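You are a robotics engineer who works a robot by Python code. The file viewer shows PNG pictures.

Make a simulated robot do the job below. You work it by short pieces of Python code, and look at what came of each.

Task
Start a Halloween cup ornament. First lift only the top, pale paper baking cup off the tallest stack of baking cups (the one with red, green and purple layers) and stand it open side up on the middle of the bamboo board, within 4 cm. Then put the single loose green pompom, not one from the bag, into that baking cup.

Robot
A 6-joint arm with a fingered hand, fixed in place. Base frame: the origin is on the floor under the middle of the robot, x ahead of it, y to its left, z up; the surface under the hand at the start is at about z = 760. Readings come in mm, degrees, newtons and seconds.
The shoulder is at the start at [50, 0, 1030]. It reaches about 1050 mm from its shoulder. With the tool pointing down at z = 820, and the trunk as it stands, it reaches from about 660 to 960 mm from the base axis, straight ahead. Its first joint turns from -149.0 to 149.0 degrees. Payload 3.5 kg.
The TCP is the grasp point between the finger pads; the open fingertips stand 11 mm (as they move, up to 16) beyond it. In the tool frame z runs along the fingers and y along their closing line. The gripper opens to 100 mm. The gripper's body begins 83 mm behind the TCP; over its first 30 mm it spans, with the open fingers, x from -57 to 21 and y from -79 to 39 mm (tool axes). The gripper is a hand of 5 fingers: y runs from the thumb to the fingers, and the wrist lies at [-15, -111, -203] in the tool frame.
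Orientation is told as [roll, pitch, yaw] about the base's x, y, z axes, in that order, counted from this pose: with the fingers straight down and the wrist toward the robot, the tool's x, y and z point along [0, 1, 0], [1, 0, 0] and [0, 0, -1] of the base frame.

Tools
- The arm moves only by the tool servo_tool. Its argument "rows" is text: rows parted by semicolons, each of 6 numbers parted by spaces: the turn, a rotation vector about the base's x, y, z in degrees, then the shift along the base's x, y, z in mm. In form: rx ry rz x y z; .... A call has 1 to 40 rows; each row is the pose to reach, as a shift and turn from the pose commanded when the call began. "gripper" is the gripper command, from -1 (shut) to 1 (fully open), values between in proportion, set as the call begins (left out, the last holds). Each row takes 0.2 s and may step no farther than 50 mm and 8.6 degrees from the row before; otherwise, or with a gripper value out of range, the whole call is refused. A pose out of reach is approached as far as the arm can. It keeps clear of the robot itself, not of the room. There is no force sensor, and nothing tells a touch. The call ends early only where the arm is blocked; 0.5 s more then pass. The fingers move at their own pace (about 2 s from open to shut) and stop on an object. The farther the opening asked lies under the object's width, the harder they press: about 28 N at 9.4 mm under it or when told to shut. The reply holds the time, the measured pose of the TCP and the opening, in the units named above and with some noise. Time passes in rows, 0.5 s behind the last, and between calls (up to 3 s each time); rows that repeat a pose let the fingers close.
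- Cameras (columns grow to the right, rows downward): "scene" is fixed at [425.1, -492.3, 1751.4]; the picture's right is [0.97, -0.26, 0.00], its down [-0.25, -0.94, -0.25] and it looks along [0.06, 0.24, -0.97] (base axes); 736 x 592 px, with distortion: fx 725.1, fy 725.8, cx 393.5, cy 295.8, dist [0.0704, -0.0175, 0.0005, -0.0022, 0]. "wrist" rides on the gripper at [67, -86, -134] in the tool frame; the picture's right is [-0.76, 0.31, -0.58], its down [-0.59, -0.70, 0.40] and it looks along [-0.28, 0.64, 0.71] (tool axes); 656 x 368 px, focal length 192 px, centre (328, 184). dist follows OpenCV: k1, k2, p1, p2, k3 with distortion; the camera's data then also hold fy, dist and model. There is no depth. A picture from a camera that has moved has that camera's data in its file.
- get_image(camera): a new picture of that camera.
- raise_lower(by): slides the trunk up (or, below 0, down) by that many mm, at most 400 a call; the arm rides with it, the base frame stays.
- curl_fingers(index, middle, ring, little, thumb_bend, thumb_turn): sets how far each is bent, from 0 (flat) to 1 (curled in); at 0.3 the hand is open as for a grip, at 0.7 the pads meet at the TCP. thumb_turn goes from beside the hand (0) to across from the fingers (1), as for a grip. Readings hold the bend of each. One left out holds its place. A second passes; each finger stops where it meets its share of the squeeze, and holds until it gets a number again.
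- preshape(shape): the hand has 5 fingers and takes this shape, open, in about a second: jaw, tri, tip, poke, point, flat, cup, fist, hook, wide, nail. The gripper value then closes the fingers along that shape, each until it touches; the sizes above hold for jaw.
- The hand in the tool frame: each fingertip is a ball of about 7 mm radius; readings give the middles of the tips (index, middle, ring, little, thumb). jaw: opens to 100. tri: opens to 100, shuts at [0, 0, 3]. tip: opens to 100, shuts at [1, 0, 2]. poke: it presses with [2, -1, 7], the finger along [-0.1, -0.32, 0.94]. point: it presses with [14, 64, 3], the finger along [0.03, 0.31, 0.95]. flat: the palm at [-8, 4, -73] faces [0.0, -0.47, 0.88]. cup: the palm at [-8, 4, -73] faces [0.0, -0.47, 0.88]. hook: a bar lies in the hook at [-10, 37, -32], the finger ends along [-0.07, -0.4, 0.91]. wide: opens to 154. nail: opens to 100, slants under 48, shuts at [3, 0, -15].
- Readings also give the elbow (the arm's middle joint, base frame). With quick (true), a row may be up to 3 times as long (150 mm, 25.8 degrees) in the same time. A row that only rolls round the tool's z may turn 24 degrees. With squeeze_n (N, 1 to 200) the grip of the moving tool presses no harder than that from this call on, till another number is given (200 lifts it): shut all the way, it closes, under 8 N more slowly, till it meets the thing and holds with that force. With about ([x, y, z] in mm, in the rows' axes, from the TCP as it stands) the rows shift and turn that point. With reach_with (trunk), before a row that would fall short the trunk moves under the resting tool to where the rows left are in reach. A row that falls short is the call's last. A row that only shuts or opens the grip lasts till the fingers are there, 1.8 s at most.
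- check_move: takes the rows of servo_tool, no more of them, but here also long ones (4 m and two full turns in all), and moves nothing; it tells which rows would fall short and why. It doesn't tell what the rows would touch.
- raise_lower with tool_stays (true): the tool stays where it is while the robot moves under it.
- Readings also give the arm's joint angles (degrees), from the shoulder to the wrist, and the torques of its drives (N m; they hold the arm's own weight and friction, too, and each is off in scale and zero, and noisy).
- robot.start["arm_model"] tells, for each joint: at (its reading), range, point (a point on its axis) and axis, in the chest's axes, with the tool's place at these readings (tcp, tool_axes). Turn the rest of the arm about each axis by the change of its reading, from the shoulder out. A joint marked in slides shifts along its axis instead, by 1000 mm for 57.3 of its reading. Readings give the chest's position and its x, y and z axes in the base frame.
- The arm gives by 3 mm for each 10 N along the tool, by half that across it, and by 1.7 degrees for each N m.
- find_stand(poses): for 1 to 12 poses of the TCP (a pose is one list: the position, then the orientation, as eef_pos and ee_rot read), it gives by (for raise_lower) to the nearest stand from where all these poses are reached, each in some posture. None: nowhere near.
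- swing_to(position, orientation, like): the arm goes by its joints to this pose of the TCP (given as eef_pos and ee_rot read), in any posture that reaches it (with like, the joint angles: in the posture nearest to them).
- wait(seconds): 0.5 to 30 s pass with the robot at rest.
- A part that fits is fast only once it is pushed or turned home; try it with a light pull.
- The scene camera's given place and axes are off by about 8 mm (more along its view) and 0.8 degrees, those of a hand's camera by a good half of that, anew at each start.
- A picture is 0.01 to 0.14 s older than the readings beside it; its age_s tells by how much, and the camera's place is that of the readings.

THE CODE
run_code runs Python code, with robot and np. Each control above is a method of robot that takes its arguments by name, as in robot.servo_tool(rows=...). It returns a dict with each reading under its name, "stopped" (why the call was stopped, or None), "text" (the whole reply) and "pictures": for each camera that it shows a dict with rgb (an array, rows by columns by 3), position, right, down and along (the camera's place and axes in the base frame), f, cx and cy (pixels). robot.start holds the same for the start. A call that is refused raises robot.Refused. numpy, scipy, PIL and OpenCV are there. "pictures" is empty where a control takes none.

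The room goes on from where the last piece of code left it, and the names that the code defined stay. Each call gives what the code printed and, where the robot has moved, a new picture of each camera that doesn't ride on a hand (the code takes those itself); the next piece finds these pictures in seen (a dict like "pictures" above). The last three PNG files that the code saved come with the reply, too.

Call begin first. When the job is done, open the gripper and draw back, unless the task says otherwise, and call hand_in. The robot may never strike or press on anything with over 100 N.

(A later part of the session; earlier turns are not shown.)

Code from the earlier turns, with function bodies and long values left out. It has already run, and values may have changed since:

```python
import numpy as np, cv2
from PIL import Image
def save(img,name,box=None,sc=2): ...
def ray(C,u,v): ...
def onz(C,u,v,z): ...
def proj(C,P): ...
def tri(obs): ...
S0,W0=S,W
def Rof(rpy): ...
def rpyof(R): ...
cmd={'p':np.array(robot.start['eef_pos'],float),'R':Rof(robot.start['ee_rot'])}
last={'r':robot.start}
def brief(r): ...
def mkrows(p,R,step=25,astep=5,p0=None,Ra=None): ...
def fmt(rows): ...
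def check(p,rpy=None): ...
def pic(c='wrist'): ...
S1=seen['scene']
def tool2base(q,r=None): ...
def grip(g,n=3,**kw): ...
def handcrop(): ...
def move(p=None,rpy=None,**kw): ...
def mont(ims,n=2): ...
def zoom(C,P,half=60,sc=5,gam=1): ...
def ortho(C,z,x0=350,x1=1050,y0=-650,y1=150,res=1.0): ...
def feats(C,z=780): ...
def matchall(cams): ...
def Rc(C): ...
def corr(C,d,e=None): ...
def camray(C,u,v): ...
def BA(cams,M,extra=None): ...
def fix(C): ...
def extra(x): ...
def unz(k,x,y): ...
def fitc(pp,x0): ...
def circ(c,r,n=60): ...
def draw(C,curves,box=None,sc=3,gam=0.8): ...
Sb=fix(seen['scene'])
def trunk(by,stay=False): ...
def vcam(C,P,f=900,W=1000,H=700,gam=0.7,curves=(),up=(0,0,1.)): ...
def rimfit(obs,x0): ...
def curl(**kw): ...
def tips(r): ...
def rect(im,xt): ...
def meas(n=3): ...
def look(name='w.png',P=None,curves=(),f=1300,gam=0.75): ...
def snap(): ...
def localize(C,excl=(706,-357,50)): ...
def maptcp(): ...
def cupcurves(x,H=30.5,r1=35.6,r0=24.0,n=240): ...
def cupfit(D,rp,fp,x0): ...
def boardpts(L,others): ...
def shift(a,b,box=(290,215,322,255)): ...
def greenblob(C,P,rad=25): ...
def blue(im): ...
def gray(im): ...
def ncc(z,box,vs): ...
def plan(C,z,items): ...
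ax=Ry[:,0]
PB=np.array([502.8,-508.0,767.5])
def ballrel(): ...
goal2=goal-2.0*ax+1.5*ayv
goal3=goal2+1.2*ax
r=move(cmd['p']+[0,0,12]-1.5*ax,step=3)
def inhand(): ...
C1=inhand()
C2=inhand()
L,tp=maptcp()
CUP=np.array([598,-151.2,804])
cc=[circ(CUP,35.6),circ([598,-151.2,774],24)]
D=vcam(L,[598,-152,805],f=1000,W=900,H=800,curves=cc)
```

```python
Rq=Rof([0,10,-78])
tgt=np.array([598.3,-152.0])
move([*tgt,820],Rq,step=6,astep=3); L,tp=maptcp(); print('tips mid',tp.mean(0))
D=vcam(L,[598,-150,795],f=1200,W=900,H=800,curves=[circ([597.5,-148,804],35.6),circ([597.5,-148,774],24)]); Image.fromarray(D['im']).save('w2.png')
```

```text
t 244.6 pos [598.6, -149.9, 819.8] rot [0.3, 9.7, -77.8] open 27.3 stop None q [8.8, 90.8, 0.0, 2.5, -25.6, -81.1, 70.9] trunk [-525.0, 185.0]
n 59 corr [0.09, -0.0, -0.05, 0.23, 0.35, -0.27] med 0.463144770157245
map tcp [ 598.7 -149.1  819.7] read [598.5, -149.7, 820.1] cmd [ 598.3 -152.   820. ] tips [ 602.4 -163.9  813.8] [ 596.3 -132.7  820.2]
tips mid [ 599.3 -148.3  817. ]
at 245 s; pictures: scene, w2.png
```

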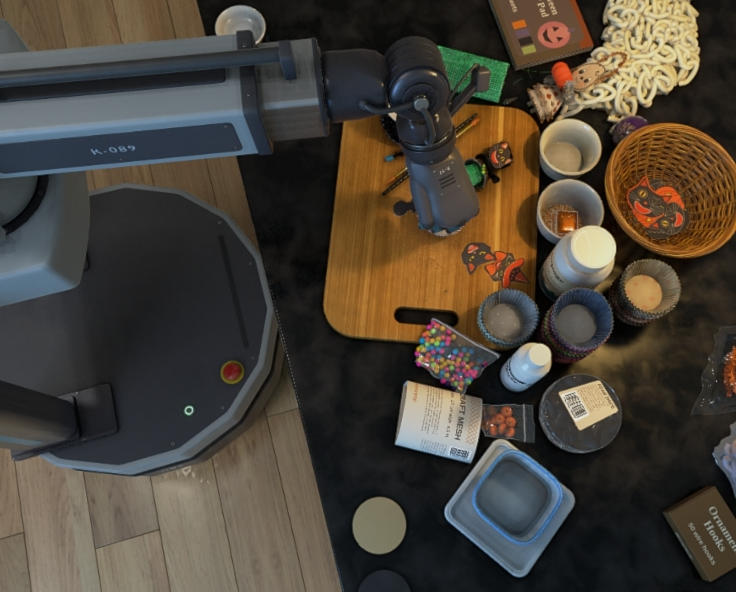

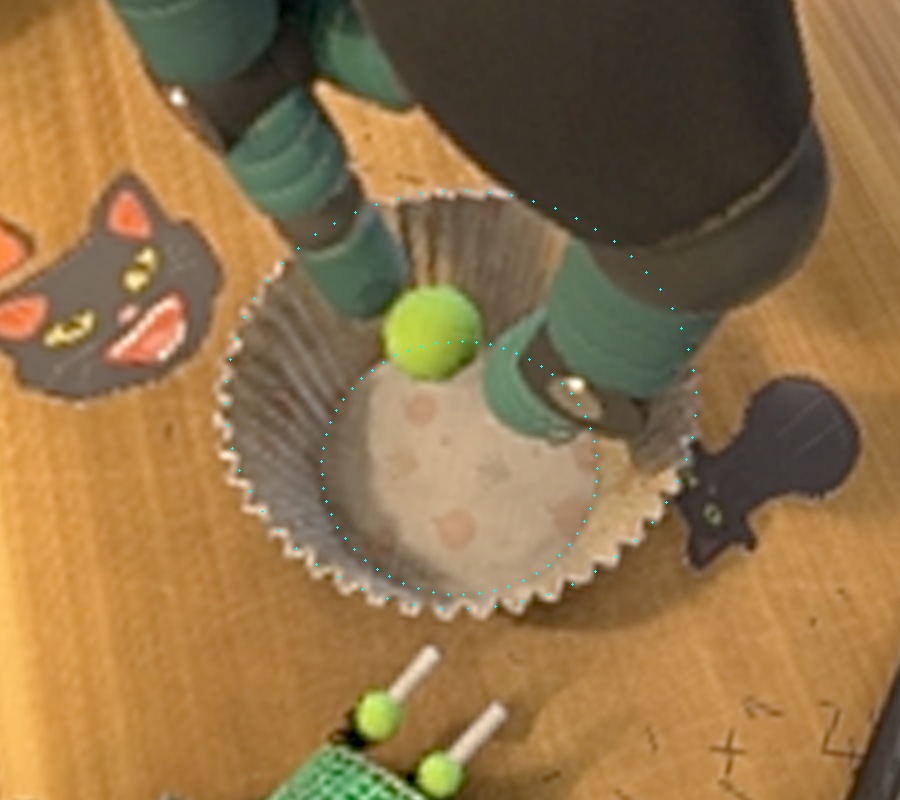

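```python
sh=[]
move([597,-151,802],step=4); snap()
move([597,-151,793],step=2); snap()
r=curl(index=0.60,thumb_bend=0.61); print(tips(r)); r=robot.wait(seconds=1); last['r']=r; print(tips(r)); snap()
cc=[circ([597.5,-148,804],35.6),circ([597.5,-148,774],24)]
Image.fromarray(mont([vcam(c,[598,-150,790],f=800,W=520,H=520,curves=cc)['im'] for c in sh],3)).save('w2.png')
```

```text
t 246.4 pos [598.3, -149.3, 801.6] rot [0.3, 9.6, -77.7] open 27.3 stop None q [8.7, 88.8, 0.0, 2.5, -25.8, -79.3, 71.9] trunk [-525.0, 185.0]
t 247.8 pos [597.3, -149.3, 792.2] rot [0.3, 9.6, -77.7] open 27.3 stop None q [8.7, 87.7, 0.0, 2.4, -25.9, -78.3, 72.3] trunk [-525.0, 185.0]
fingers open 23.0 bend [0.62, 0.96, 0.98, 1.0, 0.61, 1.0] idx [1.7, 19.0, 2.6] thb [0.7, -20.0, 3.2] sep 39.0
fingers open 22.0 bend [0.64, 0.96, 0.98, 1.0, 0.61, 1.0] idx [6.2, 17.3, 2.8] thb [0.7, -20.0, 3.2] sep 37.3
at 250 s; pictures: scene, w2.png
```

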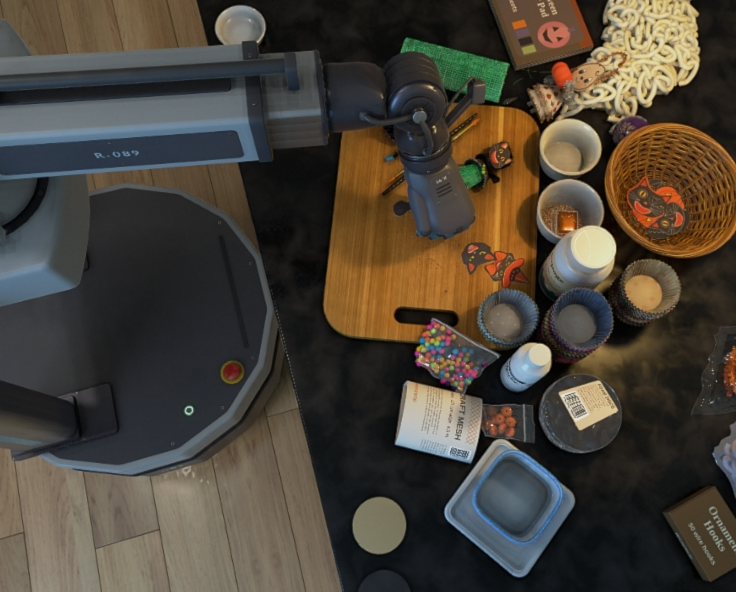

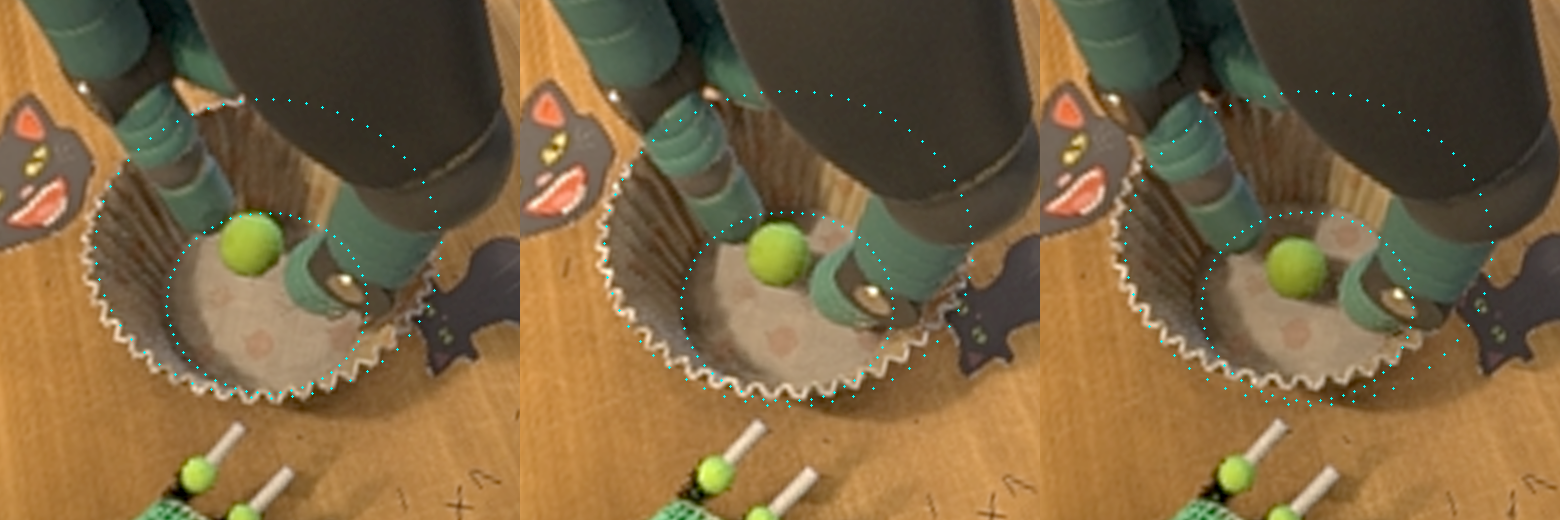

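```python
sh=[]
for z,st in ((799,1.5),(810,3),(850,8)):
    r=move([597,-151,z],step=st); print(tips(r)); snap()
Image.fromarray(mont([vcam(c,[598,-150,790],f=800,W=520,H=520,curves=cc)['im'] for c in sh],3)).save('w2.png')
```

```text
t 250.8 pos [597.3, -149.2, 797.7] rot [0.3, 9.6, -77.7] open 22.3 stop None q [8.8, 88.4, 0.0, 2.4, -25.8, -78.9, 72.0] trunk [-525.0, 185.0]
fingers open 22.3 bend [0.64, 0.96, 0.98, 1.0, 0.61, 1.0] idx [6.2, 17.3, 2.8] thb [0.7, -20.0, 3.2] sep 37.3
t 251.9 pos [598.8, -149.0, 809.7] rot [0.4, 9.6, -77.7] open 22.3 stop None q [8.7, 89.7, 0.0, 2.4, -25.8, -80.1, 71.5] trunk [-525.0, 185.0]
fingers open 22.3 bend [0.64, 0.96, 0.98, 1.0, 0.61, 1.0] idx [6.2, 17.3, 2.8] thb [0.7, -20.0, 3.2] sep 37.3
t 253.3 pos [597.3, -148.6, 849.5] rot [0.4, 9.6, -77.7] open 22.3 stop None q [8.7, 94.1, 0.0, 2.5, -25.5, -84.0, 69.5] trunk [-525.0, 185.0]
fingers open 22.3 bend [0.64, 0.96, 0.98, 1.0, 0.61, 1.0] idx [6.2, 17.3, 2.8] thb [0.7, -20.0, 3.2] sep 37.3
at 253 s; pictures: scene, w2.png
```

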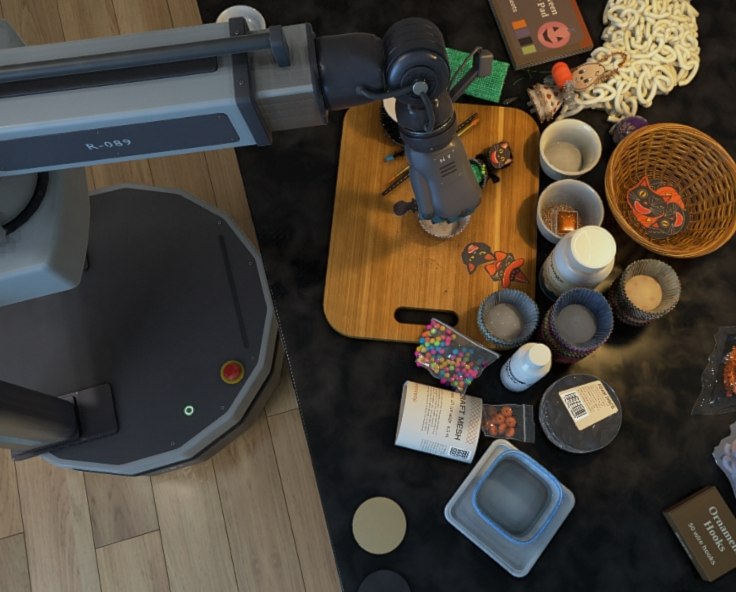

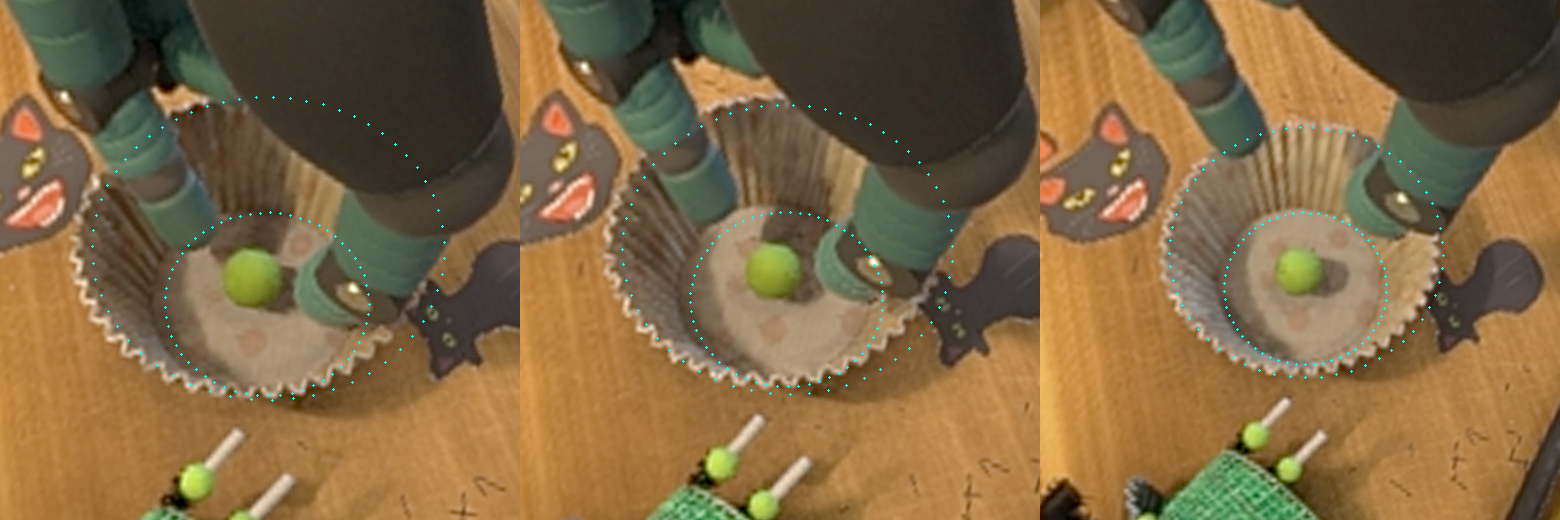

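```python
move([597,-151,1000],step=20)
last['r']=robot.preshape(shape='jaw'); r=grip(1,n=4,squeeze_n=200); print(tips(r))
move([600,-20,1100],[0,0,-40],step=20)
last['r']=robot.wait(seconds=4)
F=fix(pic('scene')); Wf=fix(pic())
u,v,d=greenblob(F,[598,-150,783],rad=16); print('pompom',onz(F,u,v,783))
of=ortho(F,804,540,660,-210,-90,0.15)[0].copy()
cv2.circle(of,(int((591.4-540)/.15),int((-90+143.7)/.15)),4,(255,0,0),-1)
cv2.circle(of,(int((599.5-540)/.15),int((-90+152.5)/.15)),int(35.6/.15),(0,255,255),1)
Image.fromarray(of).save('o.png')
# start mosaic (parts not hidden by the arm) against now
base=S0['rgb'].copy(); base[:180]=pv_s=seen['scene']['rgb'][:180]*0+S1['rgb'][:180]
Image.fromarray(np.hstack([S0['rgb'],F['rgb']])).save('cmp.png')
for nm,bx_,ref_ in [('stack',(540,320,615,365),S0),('small bottle',(498,342,553,393),S0),('big bottle',(541,224,617,292),S0),('blue stack',(476,288,541,350),S0),('other stack',(612,258,682,326),S0),('lid+tub',(460,440,577,578),S0),('mesh',(394,380,484,464),S0),('bag',(414,318,500,392),S0),('cats',(461,241,528,288),S0),('cat cutout',(392,196,414,217),S0),('doll',(449,140,515,193),Sb),('brushes',(380,140,445,196),Sb)]:
    x0,y0,x1,y1=bx_; g=lambda a:cv2.cvtColor(a,cv2.COLOR_RGB2GRAY)
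    m=cv2.matchTemplate(g(F['rgb'])[y0-8:y1+8,x0-8:x1+8],g(ref_['rgb'])[y0:y1,x0:x1],cv2.TM_CCOEFF_NORMED); _,mx,_,l=cv2.minMaxLoc(m); print(nm,'shift px',np.array(l)-8,round(mx,2))
save(Wf['rgb'],'w.png')
```

```text
t 255.3 pos [597.0, -150.5, 1000.0] rot [0.4, 9.6, -77.7] open 22.3 stop None q [8.6, 109.7, 0.0, 4.3, -25.6, -98.2, 62.9] trunk [-525.0, 185.0]
jaw open 98.8 bend [0.3, 0.3, 0.3, 0.3, 0.31, 0.98] idx [6.7, 54.9, 0.0] thb [0.0, -57.9, 3.2] sep 112.8
t 259.6 pos [600.4, -18.3, 1100.3] rot [0.2, -0.4, -39.7] open 98.8 stop None q [-5.0, 120.6, 0.0, 2.9, -25.1, -91.9, 37.4] trunk [-525.0, 185.0]
pompom [ 599.3 -150.   783. ]
stack shift px [0 0] 0.82
small bottle shift px [0 0] 1.0
big bottle shift px [0 0] 0.99
blue stack shift px [0 0] 1.0
other stack shift px [0 0] 0.98
lid+tub shift px [0 0] 1.0
mesh shift px [0 0] 1.0
bag shift px [0 0] 1.0
cats shift px [0 0] 0.99
cat cutout shift px [0 0] 0.91
doll shift px [0 0] 0.98
brushes shift px [0 0] 0.99
at 264 s; pictures: scene, o.png, cmp.png, w.png
```

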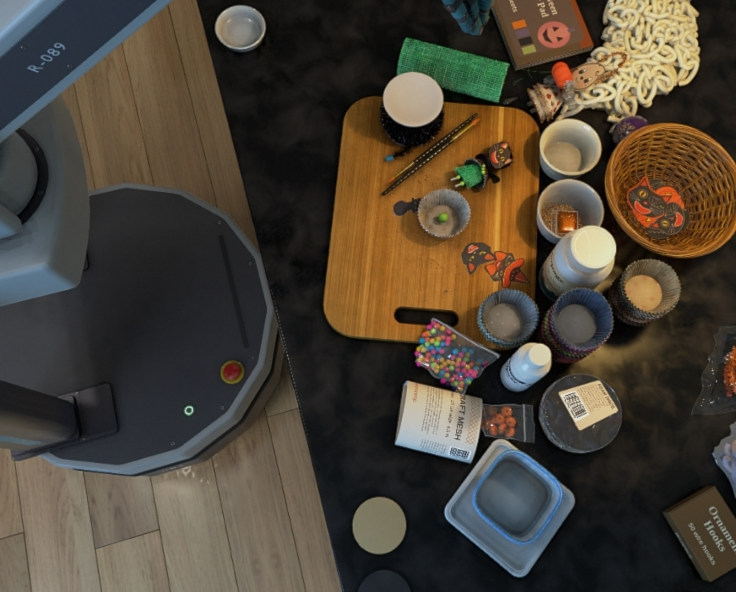

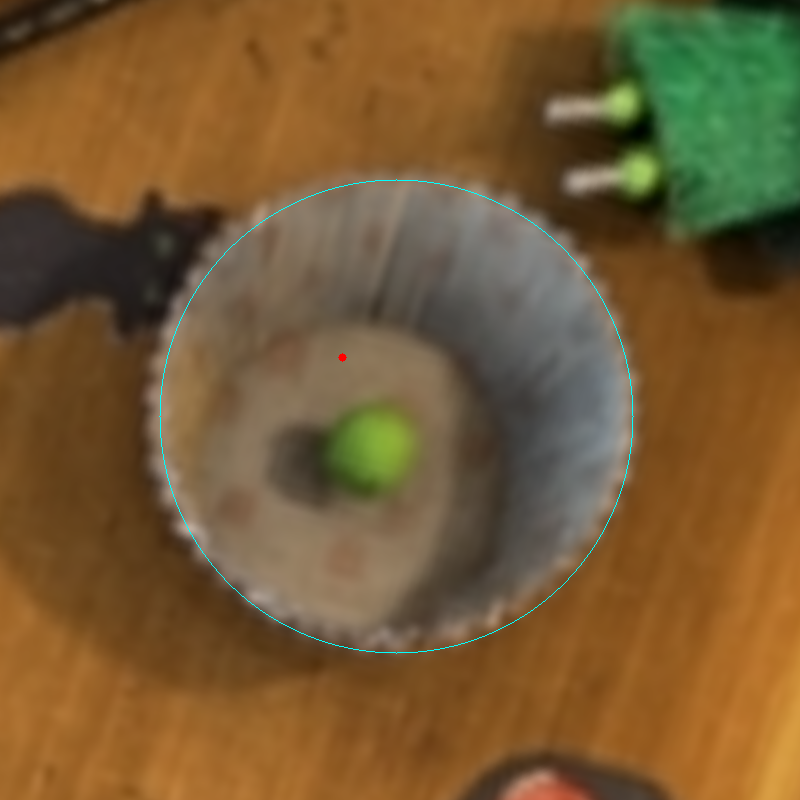

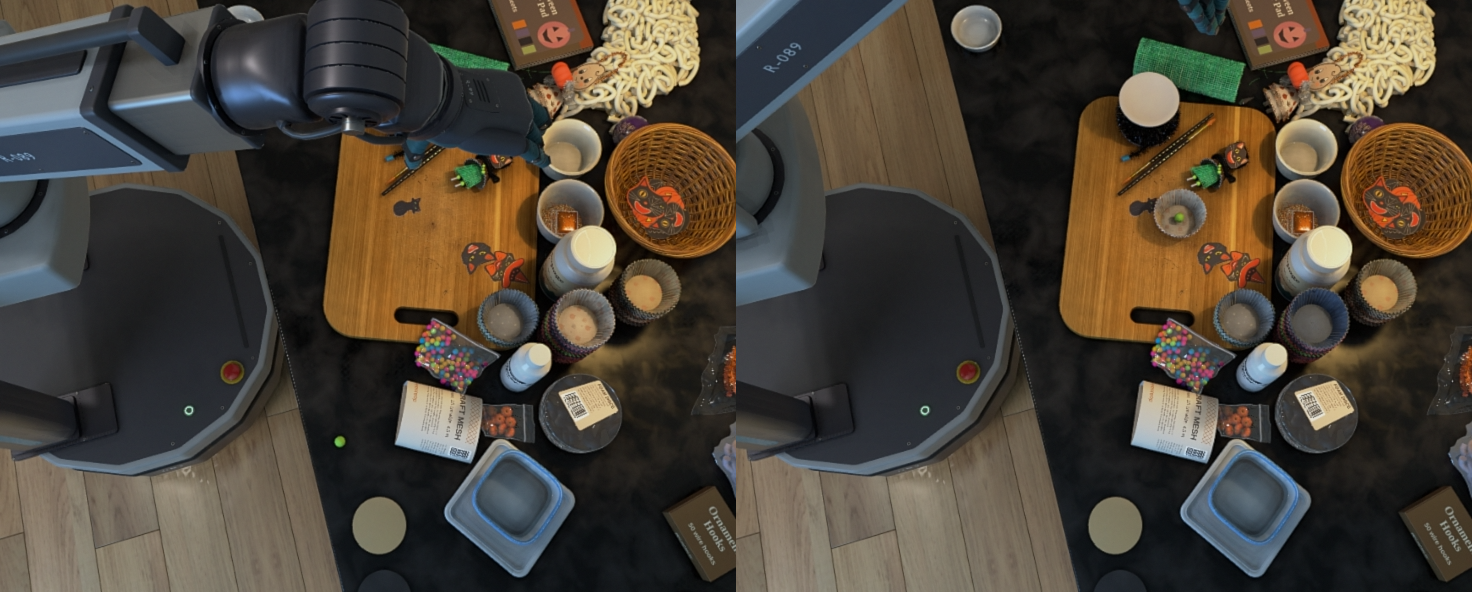

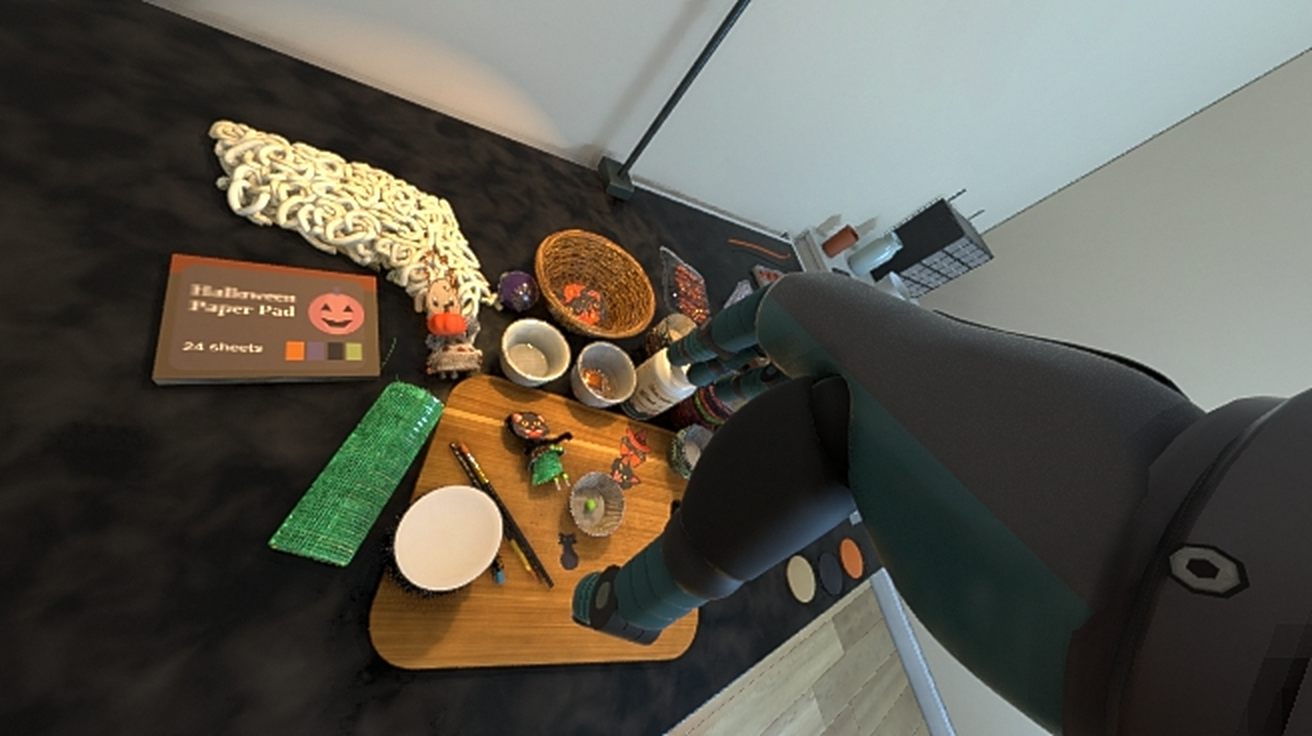

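Request:
hand_in()

```text
Handed in.
```

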